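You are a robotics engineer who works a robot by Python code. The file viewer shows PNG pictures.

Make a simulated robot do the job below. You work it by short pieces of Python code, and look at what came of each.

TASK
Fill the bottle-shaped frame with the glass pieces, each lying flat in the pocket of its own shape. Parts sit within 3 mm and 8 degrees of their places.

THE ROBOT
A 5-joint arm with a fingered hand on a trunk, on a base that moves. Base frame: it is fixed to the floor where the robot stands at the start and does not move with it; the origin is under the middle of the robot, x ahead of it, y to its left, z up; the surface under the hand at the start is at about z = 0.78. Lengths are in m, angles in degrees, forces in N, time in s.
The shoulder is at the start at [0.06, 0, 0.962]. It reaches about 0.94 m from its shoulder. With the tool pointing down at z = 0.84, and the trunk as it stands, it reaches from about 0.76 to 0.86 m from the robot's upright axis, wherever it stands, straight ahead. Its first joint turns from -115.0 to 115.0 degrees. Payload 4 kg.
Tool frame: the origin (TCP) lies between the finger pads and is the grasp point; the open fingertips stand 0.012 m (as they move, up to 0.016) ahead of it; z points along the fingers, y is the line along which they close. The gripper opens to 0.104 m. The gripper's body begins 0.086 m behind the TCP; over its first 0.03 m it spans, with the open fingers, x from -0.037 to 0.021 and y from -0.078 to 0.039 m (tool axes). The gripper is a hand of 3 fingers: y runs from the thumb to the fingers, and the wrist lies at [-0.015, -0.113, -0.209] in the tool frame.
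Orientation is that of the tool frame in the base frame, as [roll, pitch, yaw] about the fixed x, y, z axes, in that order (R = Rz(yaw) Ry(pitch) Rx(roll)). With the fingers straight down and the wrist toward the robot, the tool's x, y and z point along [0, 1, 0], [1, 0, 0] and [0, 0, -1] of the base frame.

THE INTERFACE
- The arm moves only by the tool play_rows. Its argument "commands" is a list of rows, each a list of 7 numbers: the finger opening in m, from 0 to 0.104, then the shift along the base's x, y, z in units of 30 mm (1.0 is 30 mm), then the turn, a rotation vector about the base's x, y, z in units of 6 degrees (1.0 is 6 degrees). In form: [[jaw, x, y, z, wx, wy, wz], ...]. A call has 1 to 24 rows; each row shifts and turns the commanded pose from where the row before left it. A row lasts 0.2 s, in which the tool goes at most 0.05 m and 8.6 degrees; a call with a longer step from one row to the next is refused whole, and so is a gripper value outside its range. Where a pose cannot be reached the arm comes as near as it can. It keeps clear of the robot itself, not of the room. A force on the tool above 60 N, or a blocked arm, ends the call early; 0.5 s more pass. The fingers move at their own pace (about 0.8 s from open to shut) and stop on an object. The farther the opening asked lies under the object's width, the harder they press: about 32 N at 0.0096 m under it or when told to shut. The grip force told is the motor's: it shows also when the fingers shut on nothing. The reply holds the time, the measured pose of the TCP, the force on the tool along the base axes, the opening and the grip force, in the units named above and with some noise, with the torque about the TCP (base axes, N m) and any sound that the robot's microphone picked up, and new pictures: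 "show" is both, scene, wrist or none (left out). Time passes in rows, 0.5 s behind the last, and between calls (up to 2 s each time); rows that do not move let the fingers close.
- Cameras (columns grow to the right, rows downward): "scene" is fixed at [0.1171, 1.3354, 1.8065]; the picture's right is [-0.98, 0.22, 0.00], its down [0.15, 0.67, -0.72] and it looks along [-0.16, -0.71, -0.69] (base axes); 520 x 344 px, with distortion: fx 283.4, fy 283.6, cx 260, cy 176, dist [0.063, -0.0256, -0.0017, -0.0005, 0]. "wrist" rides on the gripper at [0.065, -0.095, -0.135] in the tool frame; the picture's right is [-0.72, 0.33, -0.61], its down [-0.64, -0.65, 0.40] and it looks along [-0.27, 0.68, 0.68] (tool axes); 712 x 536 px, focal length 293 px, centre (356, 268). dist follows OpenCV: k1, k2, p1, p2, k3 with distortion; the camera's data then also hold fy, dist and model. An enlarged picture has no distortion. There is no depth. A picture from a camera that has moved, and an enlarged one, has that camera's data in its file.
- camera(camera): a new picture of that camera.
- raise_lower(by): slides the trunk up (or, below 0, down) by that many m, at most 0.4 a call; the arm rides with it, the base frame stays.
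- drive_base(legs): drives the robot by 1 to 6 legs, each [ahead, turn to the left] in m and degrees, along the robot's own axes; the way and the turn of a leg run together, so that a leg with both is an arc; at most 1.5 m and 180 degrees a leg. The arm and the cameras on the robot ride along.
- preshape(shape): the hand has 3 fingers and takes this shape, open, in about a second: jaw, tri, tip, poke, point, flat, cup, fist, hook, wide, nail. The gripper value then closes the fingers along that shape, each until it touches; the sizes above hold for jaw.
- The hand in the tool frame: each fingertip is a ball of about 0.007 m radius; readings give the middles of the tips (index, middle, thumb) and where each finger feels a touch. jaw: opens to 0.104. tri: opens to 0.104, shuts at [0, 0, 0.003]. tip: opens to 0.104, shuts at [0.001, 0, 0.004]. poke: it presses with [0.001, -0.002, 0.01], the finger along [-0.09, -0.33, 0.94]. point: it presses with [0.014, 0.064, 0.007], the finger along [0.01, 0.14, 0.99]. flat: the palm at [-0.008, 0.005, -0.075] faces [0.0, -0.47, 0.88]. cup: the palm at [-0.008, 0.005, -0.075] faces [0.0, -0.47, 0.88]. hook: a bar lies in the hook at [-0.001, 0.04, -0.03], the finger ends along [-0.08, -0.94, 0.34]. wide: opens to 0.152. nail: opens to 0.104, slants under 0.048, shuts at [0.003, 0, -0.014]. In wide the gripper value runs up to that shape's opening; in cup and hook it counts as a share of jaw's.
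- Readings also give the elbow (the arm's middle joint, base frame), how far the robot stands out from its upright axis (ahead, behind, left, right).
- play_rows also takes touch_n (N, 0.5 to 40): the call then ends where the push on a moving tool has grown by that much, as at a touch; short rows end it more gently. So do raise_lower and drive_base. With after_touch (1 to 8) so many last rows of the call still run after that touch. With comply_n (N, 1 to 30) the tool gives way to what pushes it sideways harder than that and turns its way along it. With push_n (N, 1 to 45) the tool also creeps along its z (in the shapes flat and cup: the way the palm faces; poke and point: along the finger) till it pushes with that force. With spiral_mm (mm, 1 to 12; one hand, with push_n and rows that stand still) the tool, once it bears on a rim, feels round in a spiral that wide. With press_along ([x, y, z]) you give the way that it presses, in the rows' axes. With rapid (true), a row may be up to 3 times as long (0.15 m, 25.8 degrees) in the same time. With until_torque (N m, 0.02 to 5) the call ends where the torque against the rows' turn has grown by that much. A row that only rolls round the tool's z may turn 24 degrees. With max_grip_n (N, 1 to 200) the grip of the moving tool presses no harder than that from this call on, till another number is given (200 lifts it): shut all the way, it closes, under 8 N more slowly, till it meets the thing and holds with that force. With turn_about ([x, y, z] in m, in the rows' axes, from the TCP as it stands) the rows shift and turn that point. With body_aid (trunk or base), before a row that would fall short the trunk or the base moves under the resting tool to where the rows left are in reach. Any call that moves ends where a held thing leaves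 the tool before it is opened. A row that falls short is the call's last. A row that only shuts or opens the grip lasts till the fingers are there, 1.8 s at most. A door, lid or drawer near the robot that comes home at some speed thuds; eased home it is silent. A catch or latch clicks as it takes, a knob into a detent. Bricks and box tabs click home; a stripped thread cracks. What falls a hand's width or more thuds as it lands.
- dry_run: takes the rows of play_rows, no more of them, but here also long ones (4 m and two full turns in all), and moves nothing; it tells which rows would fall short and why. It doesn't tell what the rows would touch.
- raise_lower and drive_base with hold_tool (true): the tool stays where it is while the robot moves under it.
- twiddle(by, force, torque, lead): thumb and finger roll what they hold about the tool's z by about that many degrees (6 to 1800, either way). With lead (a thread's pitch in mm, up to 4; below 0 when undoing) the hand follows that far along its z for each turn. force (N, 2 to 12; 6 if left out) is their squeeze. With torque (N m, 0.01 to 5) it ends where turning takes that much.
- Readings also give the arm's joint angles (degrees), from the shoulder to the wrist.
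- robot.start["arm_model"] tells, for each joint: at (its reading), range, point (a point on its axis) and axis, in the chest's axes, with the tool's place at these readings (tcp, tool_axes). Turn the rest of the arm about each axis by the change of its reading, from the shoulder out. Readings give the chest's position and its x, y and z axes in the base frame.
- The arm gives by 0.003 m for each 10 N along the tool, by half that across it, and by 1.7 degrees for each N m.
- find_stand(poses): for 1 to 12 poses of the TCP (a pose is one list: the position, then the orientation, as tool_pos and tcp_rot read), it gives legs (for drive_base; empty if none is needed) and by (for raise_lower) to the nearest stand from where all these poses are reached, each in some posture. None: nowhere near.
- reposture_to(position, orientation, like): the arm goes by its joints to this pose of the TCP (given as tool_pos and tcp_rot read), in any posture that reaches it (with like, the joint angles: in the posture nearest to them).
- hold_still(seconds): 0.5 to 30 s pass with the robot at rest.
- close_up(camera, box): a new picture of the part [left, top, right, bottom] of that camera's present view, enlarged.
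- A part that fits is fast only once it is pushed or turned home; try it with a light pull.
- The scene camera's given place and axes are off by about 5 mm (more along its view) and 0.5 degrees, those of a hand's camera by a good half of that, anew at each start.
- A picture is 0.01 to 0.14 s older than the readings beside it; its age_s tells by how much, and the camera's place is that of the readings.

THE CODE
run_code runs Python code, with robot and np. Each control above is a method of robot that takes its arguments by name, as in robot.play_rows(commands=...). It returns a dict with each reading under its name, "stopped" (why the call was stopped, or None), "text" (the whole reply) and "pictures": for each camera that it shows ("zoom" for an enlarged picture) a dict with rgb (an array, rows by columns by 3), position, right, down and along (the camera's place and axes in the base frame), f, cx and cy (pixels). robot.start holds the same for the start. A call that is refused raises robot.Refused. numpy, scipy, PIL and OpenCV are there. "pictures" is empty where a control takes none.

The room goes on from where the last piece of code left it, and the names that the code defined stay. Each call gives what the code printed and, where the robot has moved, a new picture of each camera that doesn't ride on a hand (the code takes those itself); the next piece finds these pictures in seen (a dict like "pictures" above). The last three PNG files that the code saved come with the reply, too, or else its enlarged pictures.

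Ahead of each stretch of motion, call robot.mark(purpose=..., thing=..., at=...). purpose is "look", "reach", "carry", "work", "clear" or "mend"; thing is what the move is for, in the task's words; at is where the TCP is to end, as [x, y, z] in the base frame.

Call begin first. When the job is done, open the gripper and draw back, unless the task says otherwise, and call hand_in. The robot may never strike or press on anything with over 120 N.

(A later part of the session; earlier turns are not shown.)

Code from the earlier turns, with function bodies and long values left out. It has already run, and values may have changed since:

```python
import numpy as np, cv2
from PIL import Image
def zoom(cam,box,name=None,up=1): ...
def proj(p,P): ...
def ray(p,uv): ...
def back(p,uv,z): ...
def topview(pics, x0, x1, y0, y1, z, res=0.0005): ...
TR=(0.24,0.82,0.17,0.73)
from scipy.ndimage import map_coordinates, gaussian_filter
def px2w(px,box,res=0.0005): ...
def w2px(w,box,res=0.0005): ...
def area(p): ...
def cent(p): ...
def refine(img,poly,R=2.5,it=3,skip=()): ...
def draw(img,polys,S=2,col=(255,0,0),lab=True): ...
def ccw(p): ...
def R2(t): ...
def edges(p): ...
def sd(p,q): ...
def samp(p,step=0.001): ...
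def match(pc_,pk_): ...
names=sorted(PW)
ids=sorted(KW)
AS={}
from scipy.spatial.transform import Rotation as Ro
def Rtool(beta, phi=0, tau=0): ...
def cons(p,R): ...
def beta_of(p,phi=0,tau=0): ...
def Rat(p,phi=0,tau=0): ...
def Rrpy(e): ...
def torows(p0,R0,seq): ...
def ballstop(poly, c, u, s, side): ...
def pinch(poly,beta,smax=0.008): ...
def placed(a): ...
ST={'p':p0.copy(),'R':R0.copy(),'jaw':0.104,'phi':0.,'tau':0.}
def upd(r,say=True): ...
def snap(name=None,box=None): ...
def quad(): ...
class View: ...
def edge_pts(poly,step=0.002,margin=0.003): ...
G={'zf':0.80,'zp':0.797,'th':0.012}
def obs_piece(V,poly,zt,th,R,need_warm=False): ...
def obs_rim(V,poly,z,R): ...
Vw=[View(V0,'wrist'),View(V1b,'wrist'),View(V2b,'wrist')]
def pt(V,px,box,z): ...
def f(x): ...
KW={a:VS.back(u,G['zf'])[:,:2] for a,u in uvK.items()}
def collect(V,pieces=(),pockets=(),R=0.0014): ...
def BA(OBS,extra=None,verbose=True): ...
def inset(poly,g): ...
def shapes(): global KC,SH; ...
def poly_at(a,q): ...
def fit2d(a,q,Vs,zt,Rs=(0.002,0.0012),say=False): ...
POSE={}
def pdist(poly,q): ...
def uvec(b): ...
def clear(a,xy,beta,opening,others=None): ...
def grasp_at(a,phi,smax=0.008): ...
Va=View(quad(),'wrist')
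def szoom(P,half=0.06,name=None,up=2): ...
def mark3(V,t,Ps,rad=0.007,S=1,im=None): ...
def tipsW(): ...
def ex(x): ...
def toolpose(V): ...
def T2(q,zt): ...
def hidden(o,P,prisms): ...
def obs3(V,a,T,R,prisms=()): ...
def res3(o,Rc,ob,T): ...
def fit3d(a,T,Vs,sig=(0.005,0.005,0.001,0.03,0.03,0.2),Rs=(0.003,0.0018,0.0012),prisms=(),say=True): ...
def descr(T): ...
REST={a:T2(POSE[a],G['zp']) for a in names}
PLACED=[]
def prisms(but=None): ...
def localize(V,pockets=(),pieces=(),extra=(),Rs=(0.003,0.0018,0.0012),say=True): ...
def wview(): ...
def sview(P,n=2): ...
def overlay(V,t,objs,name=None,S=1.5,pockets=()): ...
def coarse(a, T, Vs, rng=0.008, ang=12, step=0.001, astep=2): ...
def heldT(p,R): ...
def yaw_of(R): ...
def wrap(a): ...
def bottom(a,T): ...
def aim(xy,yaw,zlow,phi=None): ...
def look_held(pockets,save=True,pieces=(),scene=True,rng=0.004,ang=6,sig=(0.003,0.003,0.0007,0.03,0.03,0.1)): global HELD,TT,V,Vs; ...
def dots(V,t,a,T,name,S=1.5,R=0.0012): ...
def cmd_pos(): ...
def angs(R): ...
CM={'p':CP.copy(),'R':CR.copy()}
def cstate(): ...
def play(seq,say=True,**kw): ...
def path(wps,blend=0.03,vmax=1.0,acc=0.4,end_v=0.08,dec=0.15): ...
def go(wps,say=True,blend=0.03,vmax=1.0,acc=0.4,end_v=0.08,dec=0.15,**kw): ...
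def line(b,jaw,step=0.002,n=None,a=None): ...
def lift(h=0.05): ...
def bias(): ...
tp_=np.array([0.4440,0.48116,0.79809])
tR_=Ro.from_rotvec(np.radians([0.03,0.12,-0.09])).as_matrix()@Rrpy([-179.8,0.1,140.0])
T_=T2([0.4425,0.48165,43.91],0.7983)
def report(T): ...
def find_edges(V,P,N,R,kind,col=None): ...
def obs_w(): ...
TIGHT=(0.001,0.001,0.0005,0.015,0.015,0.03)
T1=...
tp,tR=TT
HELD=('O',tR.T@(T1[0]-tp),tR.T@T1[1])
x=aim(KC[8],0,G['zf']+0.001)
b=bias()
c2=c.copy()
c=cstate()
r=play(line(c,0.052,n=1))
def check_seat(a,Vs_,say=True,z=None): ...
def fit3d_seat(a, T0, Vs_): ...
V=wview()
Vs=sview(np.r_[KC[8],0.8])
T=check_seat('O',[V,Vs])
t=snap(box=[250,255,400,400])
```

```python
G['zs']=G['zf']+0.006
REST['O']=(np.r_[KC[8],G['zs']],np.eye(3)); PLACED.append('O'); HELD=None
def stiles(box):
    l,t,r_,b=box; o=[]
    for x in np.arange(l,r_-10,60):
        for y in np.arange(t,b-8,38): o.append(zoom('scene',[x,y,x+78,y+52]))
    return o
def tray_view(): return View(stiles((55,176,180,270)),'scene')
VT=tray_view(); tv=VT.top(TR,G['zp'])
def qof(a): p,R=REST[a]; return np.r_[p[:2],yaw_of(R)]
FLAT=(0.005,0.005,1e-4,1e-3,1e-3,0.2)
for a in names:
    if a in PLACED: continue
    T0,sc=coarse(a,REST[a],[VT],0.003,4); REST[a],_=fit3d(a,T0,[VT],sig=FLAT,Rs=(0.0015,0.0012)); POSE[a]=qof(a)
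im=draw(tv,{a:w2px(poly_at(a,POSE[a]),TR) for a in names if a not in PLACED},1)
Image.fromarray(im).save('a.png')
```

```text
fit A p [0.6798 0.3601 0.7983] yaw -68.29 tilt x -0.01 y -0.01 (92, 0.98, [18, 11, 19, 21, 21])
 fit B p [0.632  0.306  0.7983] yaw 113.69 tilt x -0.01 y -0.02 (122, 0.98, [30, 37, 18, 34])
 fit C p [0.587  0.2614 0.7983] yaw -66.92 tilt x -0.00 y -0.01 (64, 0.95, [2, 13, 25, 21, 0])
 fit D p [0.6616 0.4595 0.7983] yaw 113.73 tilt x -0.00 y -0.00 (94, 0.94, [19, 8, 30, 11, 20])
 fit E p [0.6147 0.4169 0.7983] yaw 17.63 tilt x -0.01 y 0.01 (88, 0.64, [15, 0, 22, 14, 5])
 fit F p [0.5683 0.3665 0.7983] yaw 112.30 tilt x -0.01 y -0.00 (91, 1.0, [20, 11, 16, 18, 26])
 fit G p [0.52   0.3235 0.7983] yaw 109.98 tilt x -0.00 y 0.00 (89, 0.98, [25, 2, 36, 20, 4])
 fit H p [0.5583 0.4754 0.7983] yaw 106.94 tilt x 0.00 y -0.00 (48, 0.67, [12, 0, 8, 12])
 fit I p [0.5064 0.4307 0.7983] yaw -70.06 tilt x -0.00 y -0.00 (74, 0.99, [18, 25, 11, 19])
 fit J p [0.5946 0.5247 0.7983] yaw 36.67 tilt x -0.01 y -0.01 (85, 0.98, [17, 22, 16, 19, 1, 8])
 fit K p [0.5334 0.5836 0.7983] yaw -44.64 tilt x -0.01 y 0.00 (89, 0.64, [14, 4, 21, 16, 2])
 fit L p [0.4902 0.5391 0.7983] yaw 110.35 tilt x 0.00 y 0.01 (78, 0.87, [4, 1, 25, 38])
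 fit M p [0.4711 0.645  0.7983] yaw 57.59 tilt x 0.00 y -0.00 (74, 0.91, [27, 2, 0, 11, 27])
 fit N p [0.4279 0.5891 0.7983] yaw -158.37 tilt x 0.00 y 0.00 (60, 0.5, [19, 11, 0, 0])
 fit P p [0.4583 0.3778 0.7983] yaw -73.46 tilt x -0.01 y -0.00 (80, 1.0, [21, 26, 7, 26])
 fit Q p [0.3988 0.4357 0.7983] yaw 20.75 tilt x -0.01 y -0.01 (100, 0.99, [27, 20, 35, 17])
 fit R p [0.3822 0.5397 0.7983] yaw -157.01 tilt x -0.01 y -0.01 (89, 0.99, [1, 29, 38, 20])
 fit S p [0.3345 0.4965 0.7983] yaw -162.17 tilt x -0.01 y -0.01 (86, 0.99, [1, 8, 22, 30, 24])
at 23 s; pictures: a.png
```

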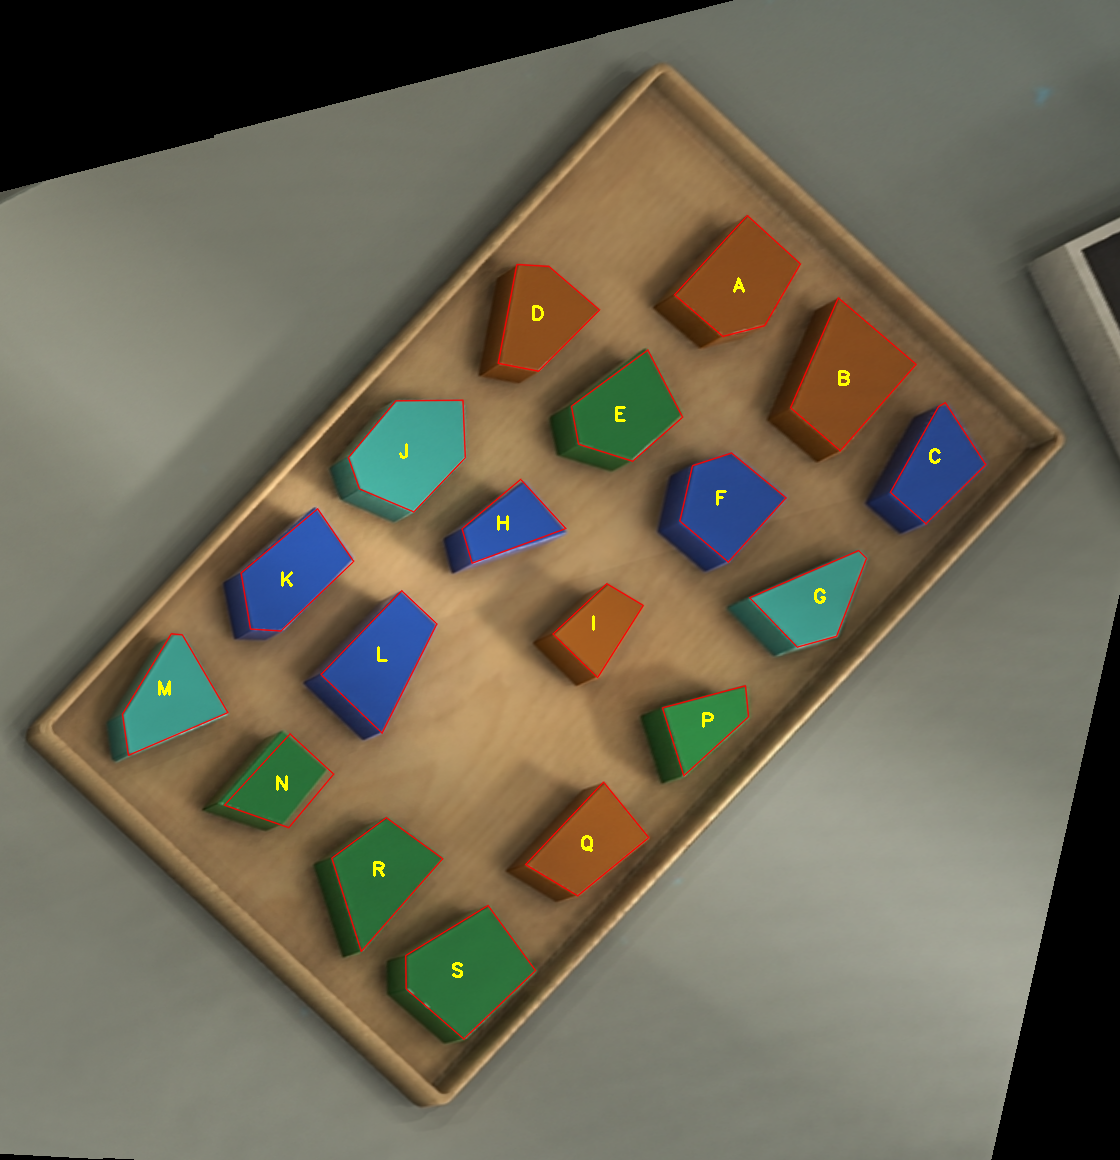

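```python
for a,q in {'E':[0.6154,0.4175,18.65],'H':[0.5575,0.4752,104.6],'K':[0.5328,0.5837,-42.5],'N':[0.4297,0.5923,-157.0]}.items(): POSE[a]=np.array(q); REST[a]=T2(q,G['zp'])
print('thumb back',pdist(poly_at('Q',POSE['Q']),np.array([0.4151,0.4584])))
B_=(0.28,0.48,0.36,0.56)
ims=[draw(V_.top(B_,0.797,0.0004),{a:w2px(poly_at(a,POSE[a]),B_,0.0004) for a in 'QSP'},1) for V_ in (VT,Va,Vw[2])]
Image.fromarray(np.hstack(ims)).save('a.png')
B2=(0.52,0.72,0.18,0.38)
ims=[draw(V_.top(B2,0.797,0.0004),{a:w2px(poly_at(a,POSE[a]),B2,0.0004) for a in 'CGB'},1) for V_ in (VT,Vw[1])]
Image.fromarray(np.hstack(ims)).save('b.png')
z=szoom(ST['p']+[0,0,0.015]); Vz=View([z],'scene')
pts=[TT[0]+TT[1]@np.array(t) for t in ST['r']['fingertips']]
Image.fromarray(mark3(Vz,z,pts,S=5)[500:1150,850:1750]).save('c.png')
```

```text
thumb back 0.012068062810071473
at 23 s; pictures: a.png, b.png, c.png
```

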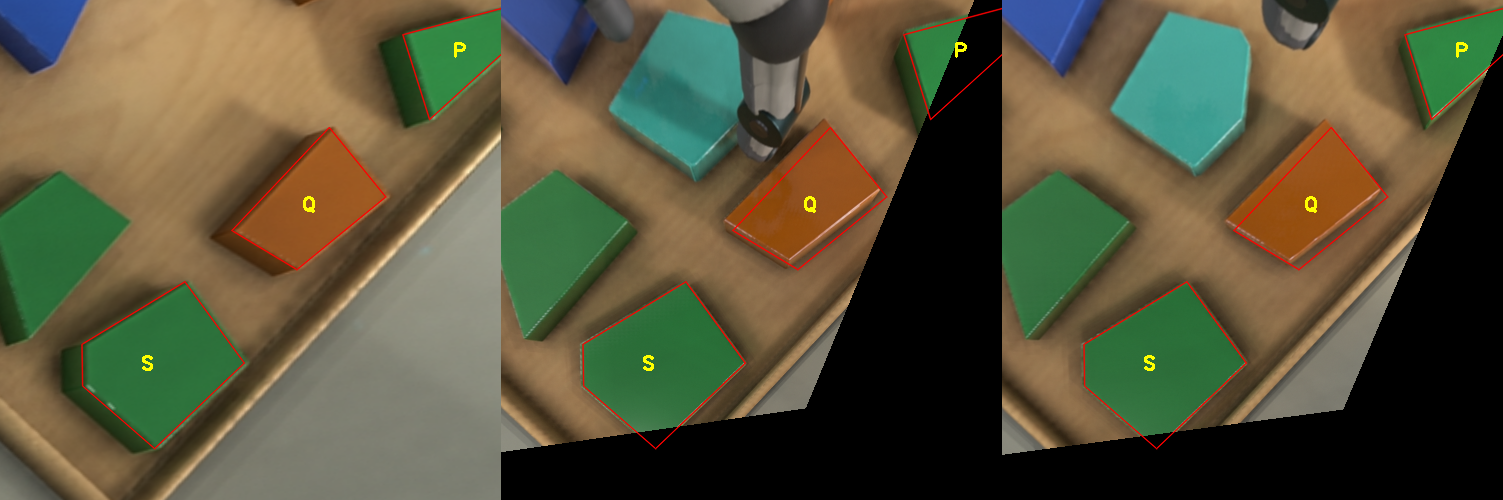

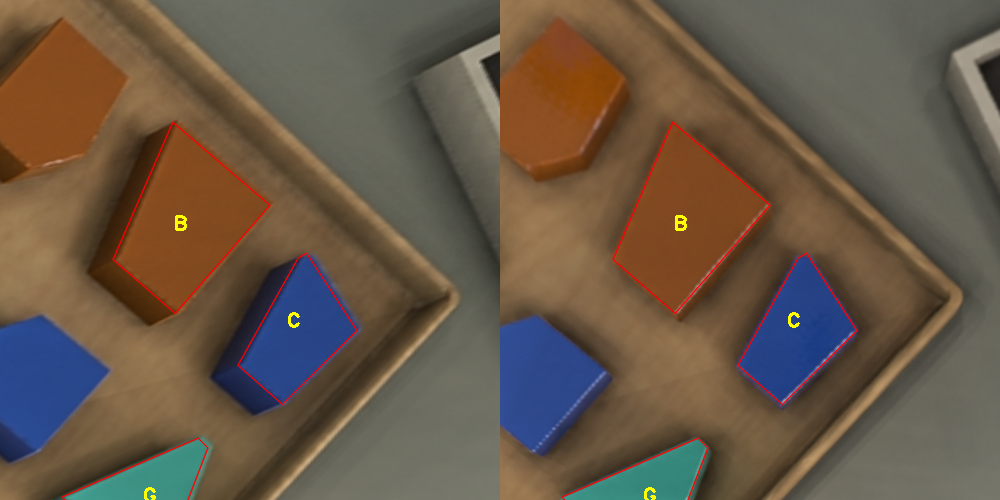

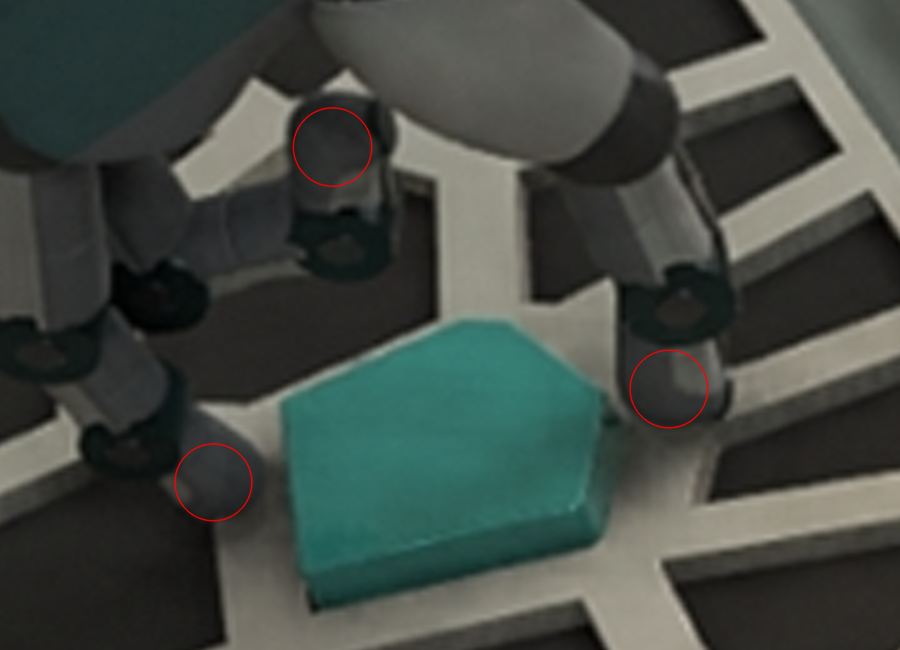

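```python
TRAY=inset(ccw(px2w(np.array([(664,62),(1066,440),(435,1109),(24,735)]),TR)),0.0065)
RB=0.006
def room(a,xy,beta,opening):
    o=[]
    for sg,rad in ((1,0.009),(-1,0.012)):
        q=xy+sg*uvec(beta)*(opening/2+0.0075)
        l=[(round(float(pdist(poly_at(b,qof(b)),q)-rad)*1000,1),b) for b in names if b!=a and b in REST]
        d=-sd(TRAY,q[None])[0]
        if d>-0.003: l.append((round(float(d-rad)*1000,1),'rim'))
        o.append(min(l))
    return o
def grasp_at(a,phi,smax=0.008):
    poly=poly_at(a,qof(a)); c=cent(poly); xy=c
    for _ in range(2):
        b=beta_of([*xy,0.8],phi); sc,ang,s,rm,w,m=pinch(poly,b,smax); xy=c+s*uvec(b+90)+(m+0.0007)*uvec(b)
    return xy,b,w,ang,rm,s
def on_tray(but=None): return [b for b in names if b not in PLACED and b!=but and b in REST]
def near_pieces(but=None,n=6): return sorted(on_tray(but),key=lambda b:np.linalg.norm(REST[b][0][:2]-ST['p'][:2]))[:n]
ZG=G['floor']+0.0093+0.0038; ZH=0.814
xy,b,w,ang,rm,s=grasp_at('Q',0); op=round(w+0.006,4); print(xy,b,w,ang,rm,s,room('Q',xy,b,op))
robot.mark(purpose='reach',thing='glass piece (orange, for pocket 4)',at=[*xy,ZG])
r=go([lift(0.045),(*xy,0.85,0,0,op),(*xy,ZH+0.001,0,0,op)],blend=[0.025,0.03]); print(r['fingertips'])
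V=wview(); TT=localize(V,pieces=near_pieces()); print(bias().round(4))
snap('a.png',[200,200,480,480]);
```

```text
[0.39872329 0.43562541] 50.56487988215375 0.03296840153993509 11.276182736858406 0.02018974795449041 0.0 [(46.9, 'rim'), (-10.0, 'rim')]
t 26.9 p [0.3997, 0.4352, 0.8129] beta 50.50 phi -0.10 tau 0.10 F [-0.2, -0.2, 0.2] w 0.0399 g 0.1 stop None
   read-aim mm [ 1.  -0.4 -2.1]
[[0.0001, 0.0267, 0.0043], [-0.0093, -0.0046, -0.046], [0.0001, -0.0275, 0.0031]]
 loc n 368 in 0.97 true-read mm [-1.15  0.68 -0.35] deg [0.05 0.04 0.24]
[ 0.0002 -0.0003  0.0025  0.0401 -0.0886]
at 27 s; pictures: scene, a.png
```

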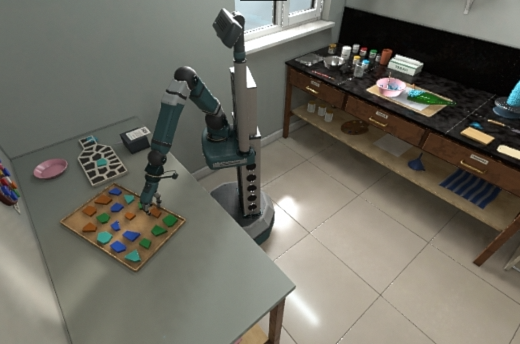

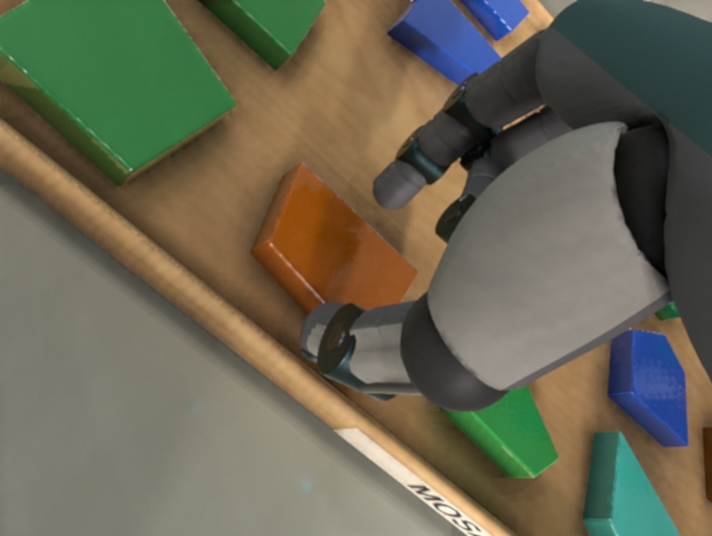

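```python
B_=(0.30,0.46,0.35,0.51); res=0.0002
d_={a:w2px(poly_at(a,qof(a)),B_,res) for a in 'QSP'}; d_['t']=w2px(TRAY,B_,res)
ims=[draw(V_.top(B_,0.7975,res),d_,1) for V_ in (V,VT)]
for im in ims:
    q=w2px((TT[0]+TT[1]@np.array(r['fingertips'][2]))[:2],B_,res); cv2.circle(im,(int(q[0]),int(q[1])),35,(0,255,255),1)
Image.fromarray(np.hstack(ims)).save('a.png')
snap('b.png',[280,400,480,536]);
```

```text
at 27 s; pictures: a.png, b.png
```

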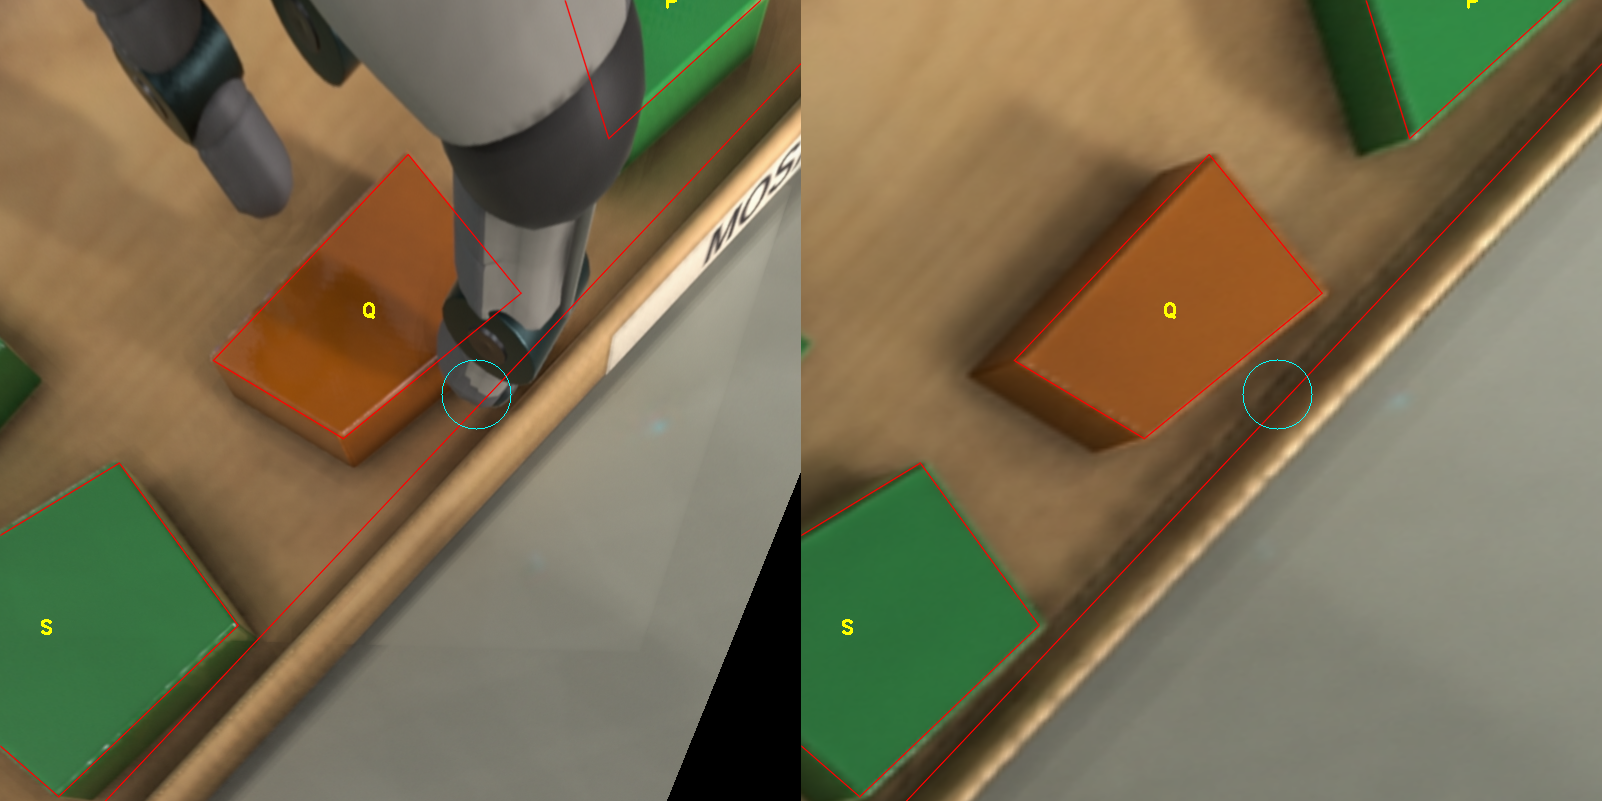

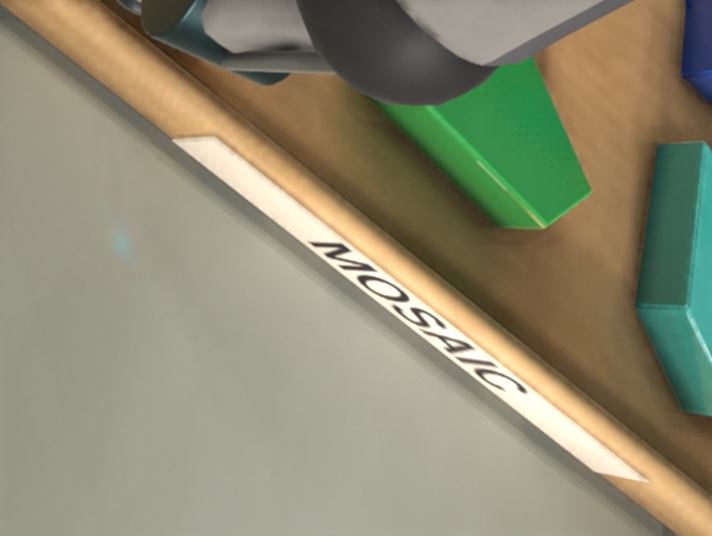

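```python
TRAY=inset(TRAY,-0.0042)
b_=bias(); u=uvec(50.5); p=TT[0][:2]
def W(xy,z,phi=0,tau=0): return np.r_[xy,z,phi,tau]+np.r_[b_[:2],0.0018,0,0]
c1=W(p+0.0037*u,0.8036); c2=W(p+0.0150*u,0.8036); c3=W(p+0.0125*u,ZG)
robot.mark(purpose='reach',thing='glass piece (orange, for pocket 4)',at=list(c3[:3]))
seq=line(W(p+0.0037*u,0.809),op,n=1)+line(c1,op,0.003,a=W(p+0.0037*u,0.809))+line(c2,op,0.004,a=c1)+line(c3,op,0.003,a=c2)
r=play(seq,touch_n=4); print(r['fingertips'],r.get('touch'))
def look_rest(a,guess=None,rng=0.008,ang=12,save=True,zt=None,scene=True):
    global V,Vs,TT
    V=wview(); TT=localize(V,pieces=near_pieces(a)); Vs=sview(TT[0]); vs=[V,Vs] if scene else [V]
    T0,sc=coarse(a,REST[a] if guess is None else T2(guess,zt or G['zp']),vs,rng,ang)
    REST[a],info=fit3d(a,T0,vs,sig=FLAT,Rs=(0.0018,0.0012)); print('  score %.2f'%sc)
    if save: overlay(V,V.tiles[3],[(a,REST[a])],'a.png',1.2); overlay(Vs,Vs.tiles[0],[(a,REST[a])],'b.png',1.6)
    return REST[a]
T=look_rest('Q',np.r_[qof('Q')[:2]+0.01*u,qof('Q')[2]])
```

```text
t 28.9 p [0.4063, 0.4452, 0.7998] beta 50.50 phi -0.10 tau 0.10 F [0.3, 0.7, 0.1] w 0.0399 g 0.1 stop None
[[0.0001, 0.0267, 0.0043], [-0.0093, -0.0046, -0.046], [0.0001, -0.0275, 0.0031]] None
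 loc n 361 in 0.90 true-read mm [ 0.46  0.73 -0.44] deg [ 0.16 -0.03  0.18]
 fit Q p [0.4051 0.4429 0.7983] yaw 23.54 tilt x -0.01 y 0.00 (154, 0.88, [31, 7, 63, 34])
  score 0.70
at 29 s; pictures: scene, a.png, b.png
```

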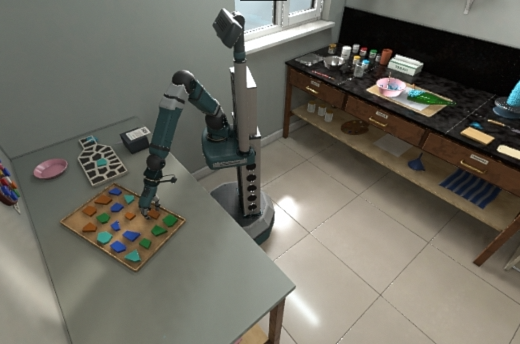

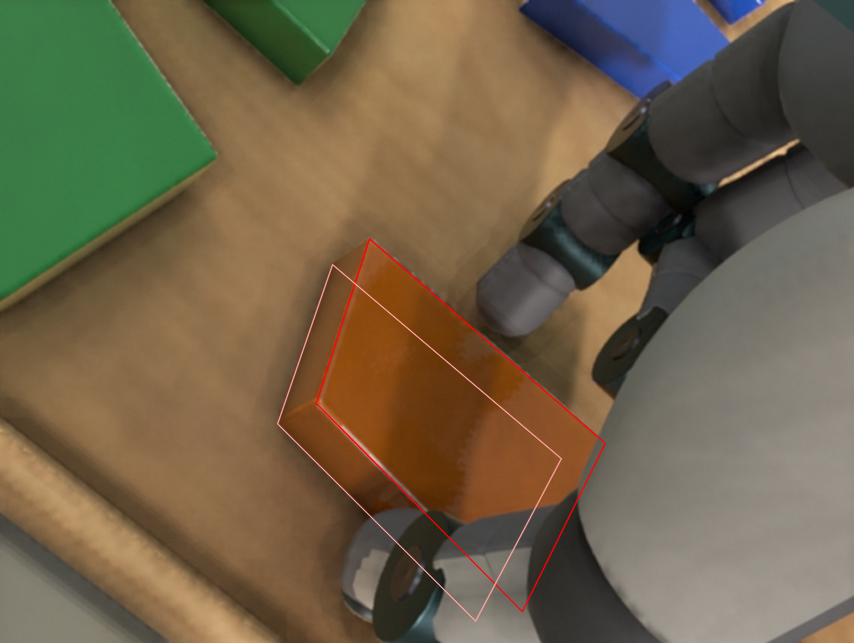

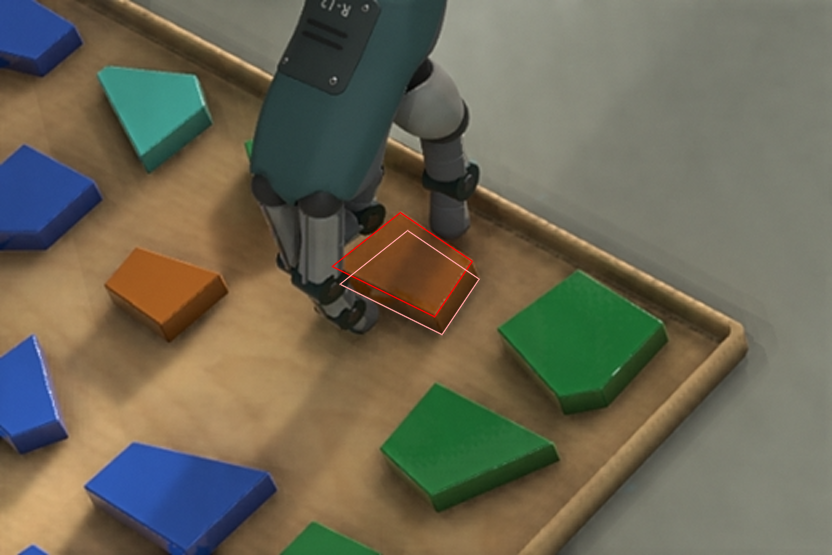

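```python
def need(a,q=None,phi1=0,phi2=0):
    q=qof(a) if q is None else q
    return wrap(beta_of([*q[:2],0.8],phi1)-beta_of([*KC[AS[a]],0.81],phi2)-q[2])
print(need('Q'))
robot.mark(purpose='work',thing='glass piece (orange, for pocket 4)',at=list(CM['p']))
r=upd(robot.twiddle(by=-19,force=4)); print(r['text'])
q=qof('Q'); T=look_rest('Q',q+[0,0,8],0.008,30)
```

```text
18.735907499989082
t 35.9 p [0.4062, 0.4452, 0.7999] beta 50.50 phi -0.10 tau 0.10 F [-0.5, 0.5, 0.1] w 0.0395 g 0.1 stop None
time_s: 35.9
tool_pos: [0.4062, 0.4452, 0.7999]
tcp_rot: [-179.9, 0.1, 140.5]
force: [-0.5, 0.5, 0.1]
mean force: [0.05, -0.09, -0.09]
wrist_torque: [0.03, 0.0, 0.01]
width: 0.0395
grip_force: 0.1
shape: tip
fingertips: [[0.0015, 0.0258, 0.0044], [-0.0089, -0.0034, -0.0476], [-0.0006, -0.0281, 0.0026]]
joint angles: [-50.5, 26.7, 0.0, 111.4, 0.0, 4.8, -0.1]
elbow: [0.1793, 0.1448, 1.2476]
trunk travel left (down, up): [-0.475, 0.515]
robot x, y, heading: [0.0024, -0.0015, -0.2]
stands out: [0.451, 0.286, 0.491, 0.326]
chest position: [-0.0005, 0.0004, 0.9618]
chest axes: [[1.0, 0.0, 0.0], [0.0, 1.0, -0.0002], [0.0, 0.0002, 1.0]]
fingers rolled: -18.0
strokes: 2
 loc n 360 in 0.89 true-read mm [ 0.52  0.74 -0.49] deg [ 0.17 -0.03  0.19]
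 fit Q p [0.4072 0.4432 0.7982] yaw 46.05 tilt x -0.00 y 0.00 (147, 0.9, [28, 13, 57, 34])
  score 0.69
at 36 s; pictures: scene, a.png, b.png
```

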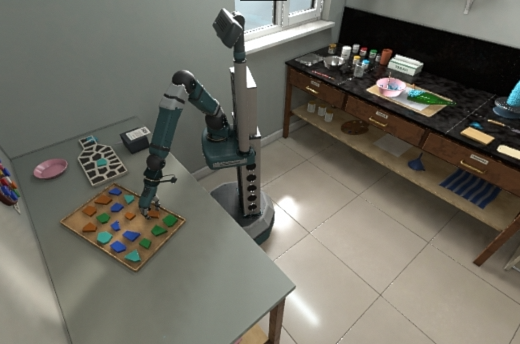

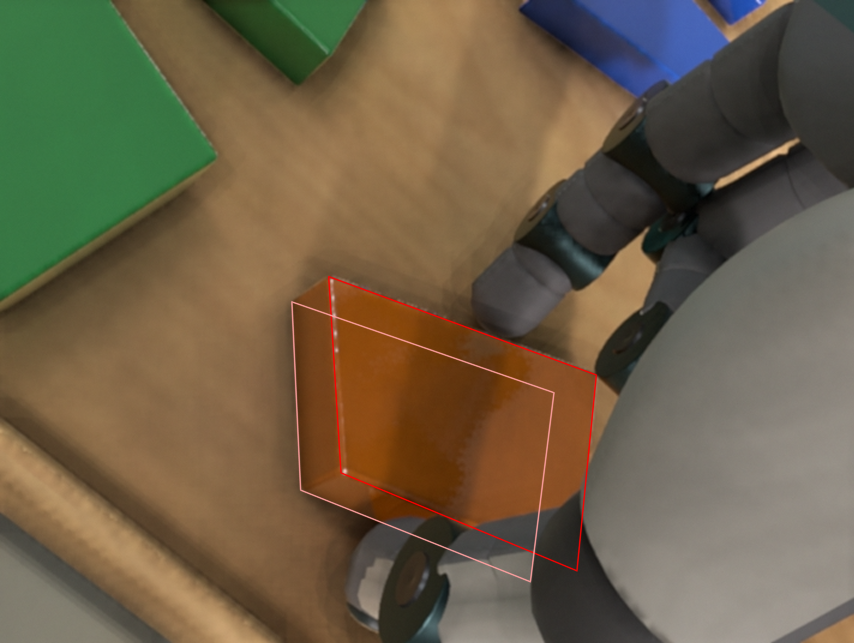

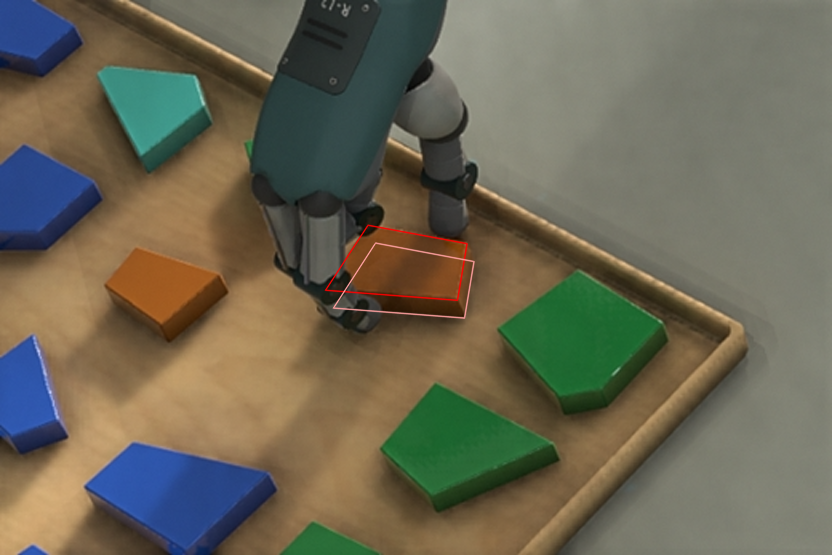

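```python
print(grasp_at('Q',0),TT[0])
ST['jaw']=0.0395
def grip(a,N=7,pre=(),save=True):
    global HELD
    c=cstate() if not pre else np.r_[pre[-1][0],angs(pre[-1][1])]
    r=play(list(pre)+[(c[:3],Rat(c[:3],c[3],c[4]),0.0)],max_grip_n=N); print(r['fingertips'],r.get('touch'))
    T=look_rest(a,rng=0.007,ang=14,save=save); tp,tR=TT
    HELD=(a,tR.T@(T[0]-tp),tR.T@T[1]); x=aim(KC[AS[a]],0,G['zf']+0.007); Th=heldT(x[:3],Rat(x[:3],x[3],x[4]))
    print(' in hand mm',(HELD[1]*1000).round(1),'tips over floor',[round((tp+tR@np.array(t))[2]*1000-G['floor']*1000,1) for t in r['fingertips'][::2]],'at pocket phi %.1f tau %.1f tilt %.1f'%(x[3],x[4],np.degrees(np.arccos(Th[1][2,2]))))
    return x
robot.mark(purpose='reach',thing='glass piece (orange, for pocket 4)',at=list(CM['p']))
x=grip('Q')
```

```text
(array([0.40756033, 0.44363269]), 50.388027819936305, np.float64(0.03481618929756067), np.float64(21.530815282736587), np.float64(0.015419768657954776), np.float64(0.0)) [0.40671955 0.44593848 0.79941081]
t 36.8 p [0.4062, 0.4452, 0.7998] beta 50.50 phi -0.10 tau 0.10 F [0.0, -1.1, 0.1] w 0.0331 g 6.6 stop None
[[0.0005, 0.0212, 0.0044], [-0.0092, -0.0037, -0.0491], [0.0002, -0.0236, 0.0028]] [[-0.0013, 0.017, 0.0047], None, [0.0005, -0.0177, 0.0033]]
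 loc n 378 in 0.93 true-read mm [ 0.5   0.8  -0.51] deg [ 0.17 -0.02  0.18]
 fit Q p [0.4072 0.4435 0.7983] yaw 44.04 tilt x -0.00 y 0.01 (139, 0.91, [25, 14, 54, 34])
  score 0.67
 in hand mm [-2.  -1.6  0.9] tips over floor [np.float64(8.6), np.float64(10.1)] at pocket phi 1.3 tau -0.1 tilt 1.3
at 37 s; pictures: scene, a.png, b.png
```

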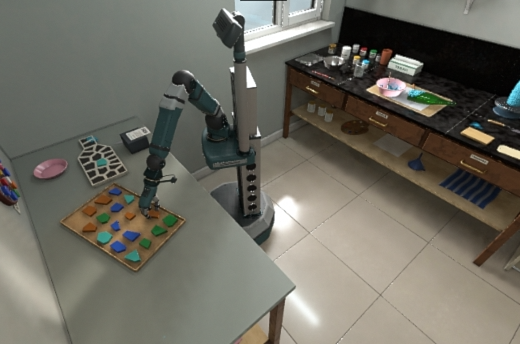

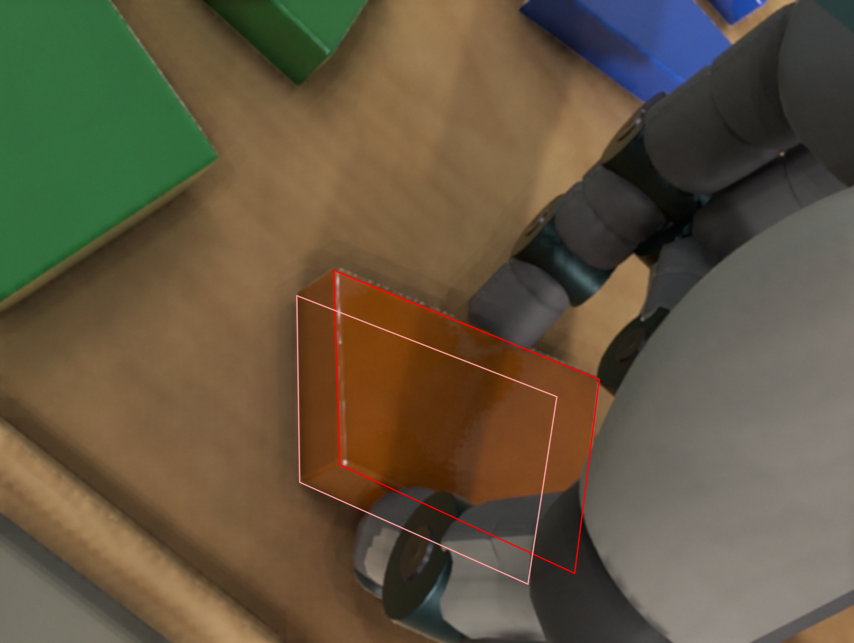

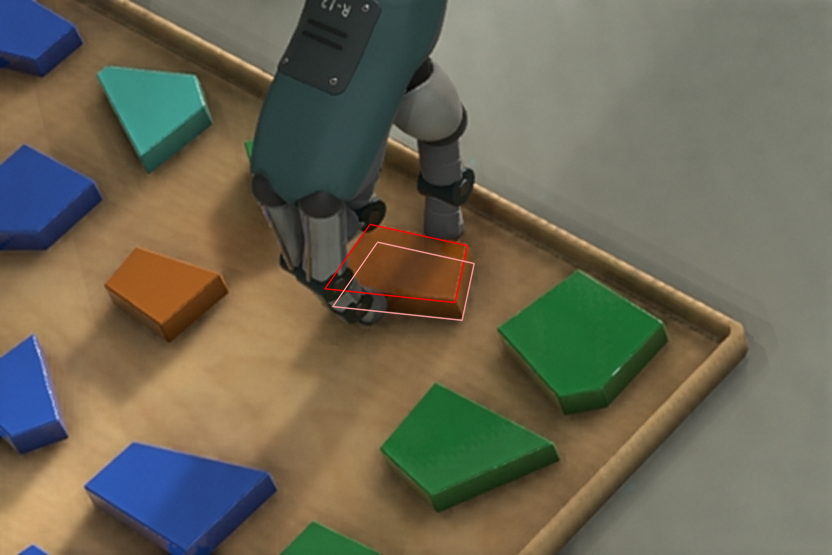

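```python
def near_pockets(n=12): return sorted(ids,key=lambda k:np.linalg.norm(KC[k]-ST['p'][:2]))[:n]
BIAS0=np.array([0,0,0.0018,0,0])
def carry(thing,h=0.004,up=0.045):
    a=HELD[0]; x=aim(KC[AS[a]],0,G['zf']+h)+BIAS0
    robot.mark(purpose='carry',thing=thing,at=[float(x[0]),float(x[1]),float(x[2]-h-0.003)])
    REST.pop(a,None)
    r=go([lift(up),(x[0],x[1],x[2]+0.03,x[3],x[4],0),(*x,0)],blend=[0.025,0.025]); print(r['fingertips'],r.get('touch'))
    T=look_held(near_pockets(),sig=TIGHT,rng=0.003,ang=4); print(' bias',bias().round(4)); return T
T=carry('glass piece (orange, for pocket 4)')
```

```text
t 40.3 p [0.7187, 0.1114, 0.8185] beta 6.80 phi 1.20 tau -0.10 F [0.9, -0.6, -1.4] w 0.0325 g 6.6 stop None
   read-aim mm [ 2.5 -1.  -0.3]
[[0.0005, 0.0212, 0.0044], [-0.0088, -0.0021, -0.0576], [0.0001, -0.0227, 0.0033]] [[-0.0008, 0.0165, 0.0035], None, [0.0014, -0.018, 0.0022]]
 loc n 392 in 0.94 true-read mm [ 0.45 -0.46 -0.78] deg [-0.14 -0.11  0.08]
 fit Q p [0.7187 0.109  0.8161] yaw -1.32 tilt x 1.57 y 0.04 (134, 0.84, [6, 28, 60, 18])
 slip mm [0.09 0.89 0.61] deg [-0.   0.5  1.6] score 0.45
 err mm [ 3.88 -1.17] yaw -1.32 play [ 3.8 -1.7 -2.7  4.1] bottom over rim [5.2 4.  4.3 5.7]
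 bias [-0.003   0.0014  0.001   0.213   0.1388]
at 40 s; pictures: scene, a.png, b.png
```

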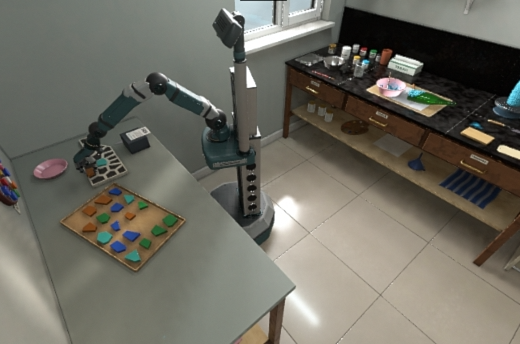

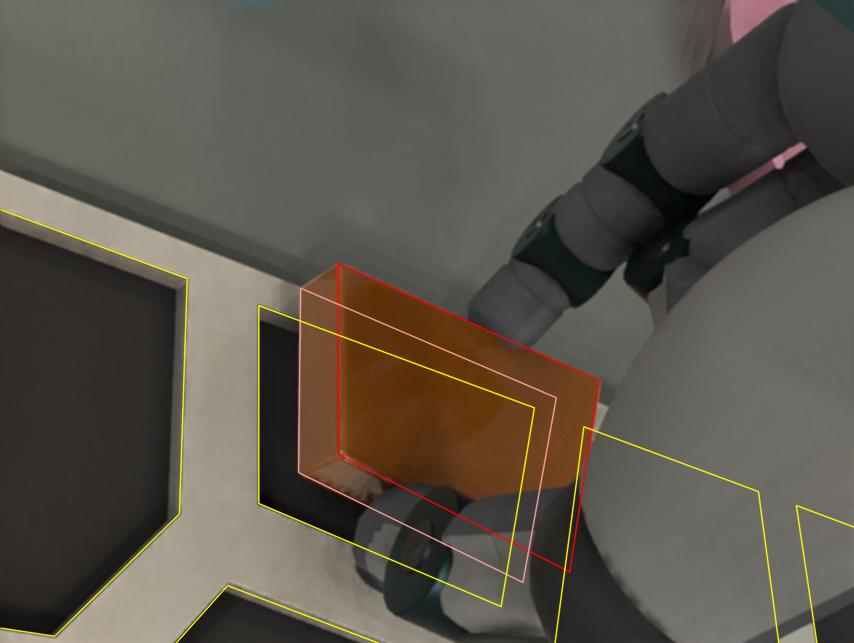

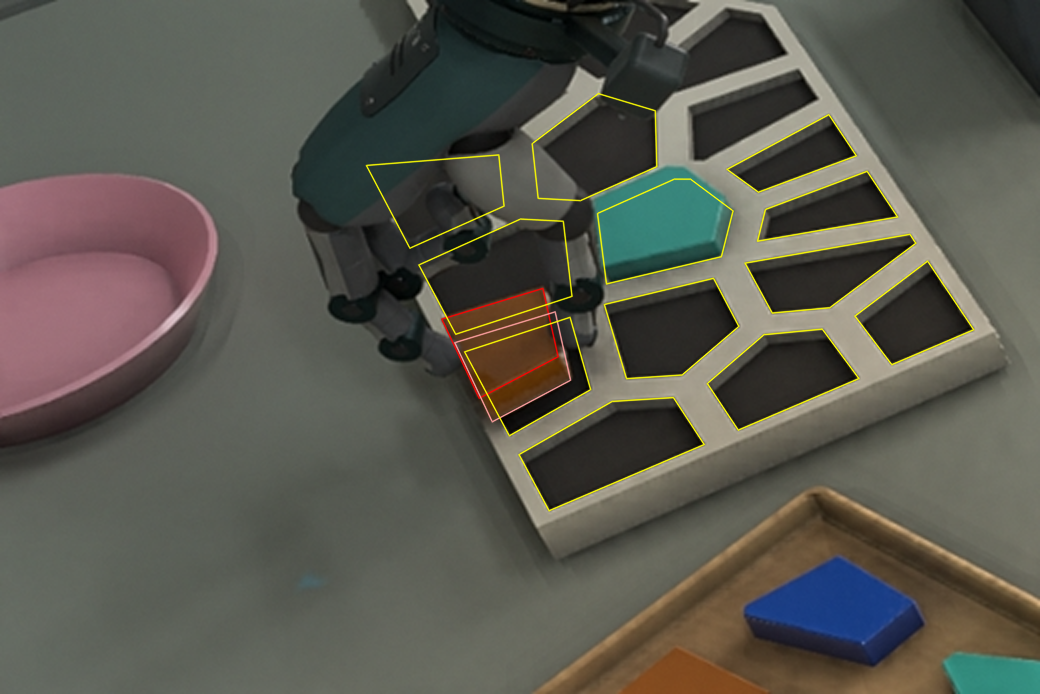

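```python
def near(h=0.001):
    a=HELD[0]; x=aim(KC[AS[a]],0,G['zf']+h); play(line(x+bias(),0,0.002))
    T=look_held(near_pockets(),sig=TIGHT,rng=0.002,ang=2); print(' bias',bias().round(4)); return T
T=near()
```

```text
t 41.2 p [0.7123, 0.1113, 0.8142] beta 8.00 phi 0.40 tau 0.20 F [-0.4, -0.1, -1.5] w 0.0325 g 6.3 stop None
 loc n 374 in 0.98 true-read mm [ 1.64 -0.04  0.2 ] deg [-0.11 -0.07  0.04]
 fit Q p [0.7135 0.1092 0.8126] yaw -0.32 tilt x 0.41 y -0.08 (140, 0.83, [9, 29, 56, 22])
 slip mm [-0.03  0.05  0.26] deg [-0.3 -0.4  0.2] score 0.44
 err mm [-1.23 -1.09] yaw -0.32 play [-0.6  0.3  2.4  1. ] bottom over rim [1.3 1.  1.1 1.5]
 bias [-0.0017  0.0024  0.0009  0.0929 -0.0461]
at 41 s; pictures: scene, a.png, b.png
```

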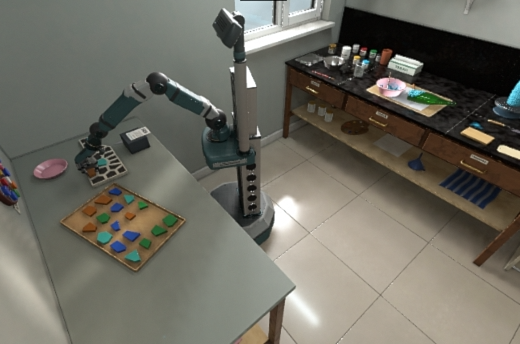

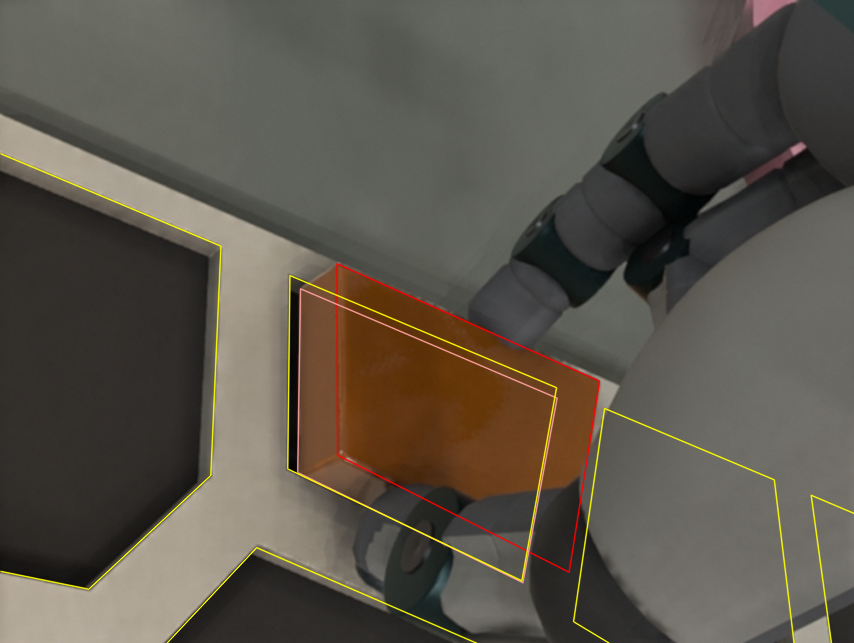

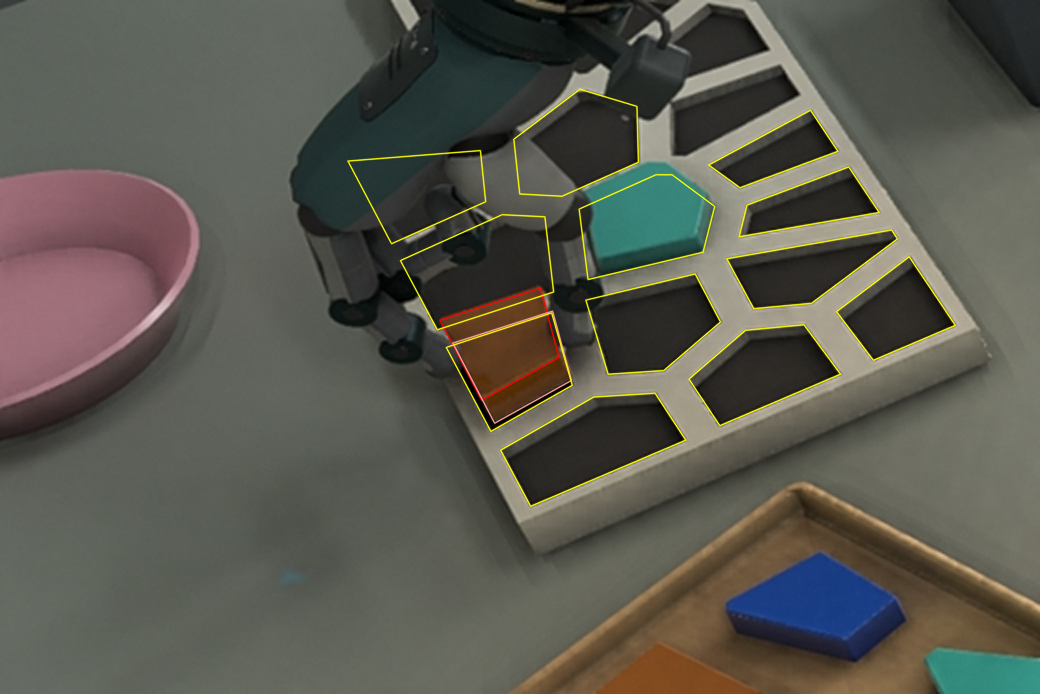

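```python
def sink(depth=0.006,k=1.0):
    a=HELD[0]; T=heldT(*TT); h=max(0.0005,min(0.001,bottom(a,T)[:,2].min()-G['zf']))
    x=aim(KC[AS[a]],0,G['zf']+h); c0=cstate(); c=c0+k*(x+bias()-c0); c2=c.copy(); c2[2]-=depth
    r=play(line(c,0,n=2)+line(c2,0,0.001,a=c),touch_n=2.0); print(r.get('touch'))
    T=look_held(near_pockets(),sig=TIGHT,rng=0.002,ang=2); print(' bias',bias().round(4)); return T
T=sink(k=0.9)
```

```text
t 43.1 p [0.7136, 0.1135, 0.8103] beta 8.30 phi 0.20 tau 0.20 F [1.0, -0.1, 0.7] w 0.0315 g 7.7 stop stopped in row 7: the force on the tool changed by as much as was asked; the commanded pose now lies on the row's line, as far along as the tool got
   aim now [0.7134 0.1143 0.8125]
[[-0.0001, 0.018, 0.0046], None, [0.0009, -0.017, 0.0033]]
 loc n 360 in 1.00 true-read mm [ 0.62 -0.33  0.74] deg [-0.06  0.02  0.11]
 fit Q p [0.7143 0.1104 0.8096] yaw 1.28 tilt x 1.50 y 0.62 (136, 0.78, [16, 28, 45, 17])
 slip mm [-0.8   0.33 -0.34] deg [ 0.4  1.3 -1.3] score 0.53
 err mm [-0.6   0.24] yaw 1.29 play [ 0.   1.1  0.8 -0.1] bottom over rim [-1.2 -2.5 -2.5 -0.9]
 bias [-0.0008  0.0011  0.0014  0.0218 -0.013 ]
at 43 s; pictures: scene, a.png, b.png
```

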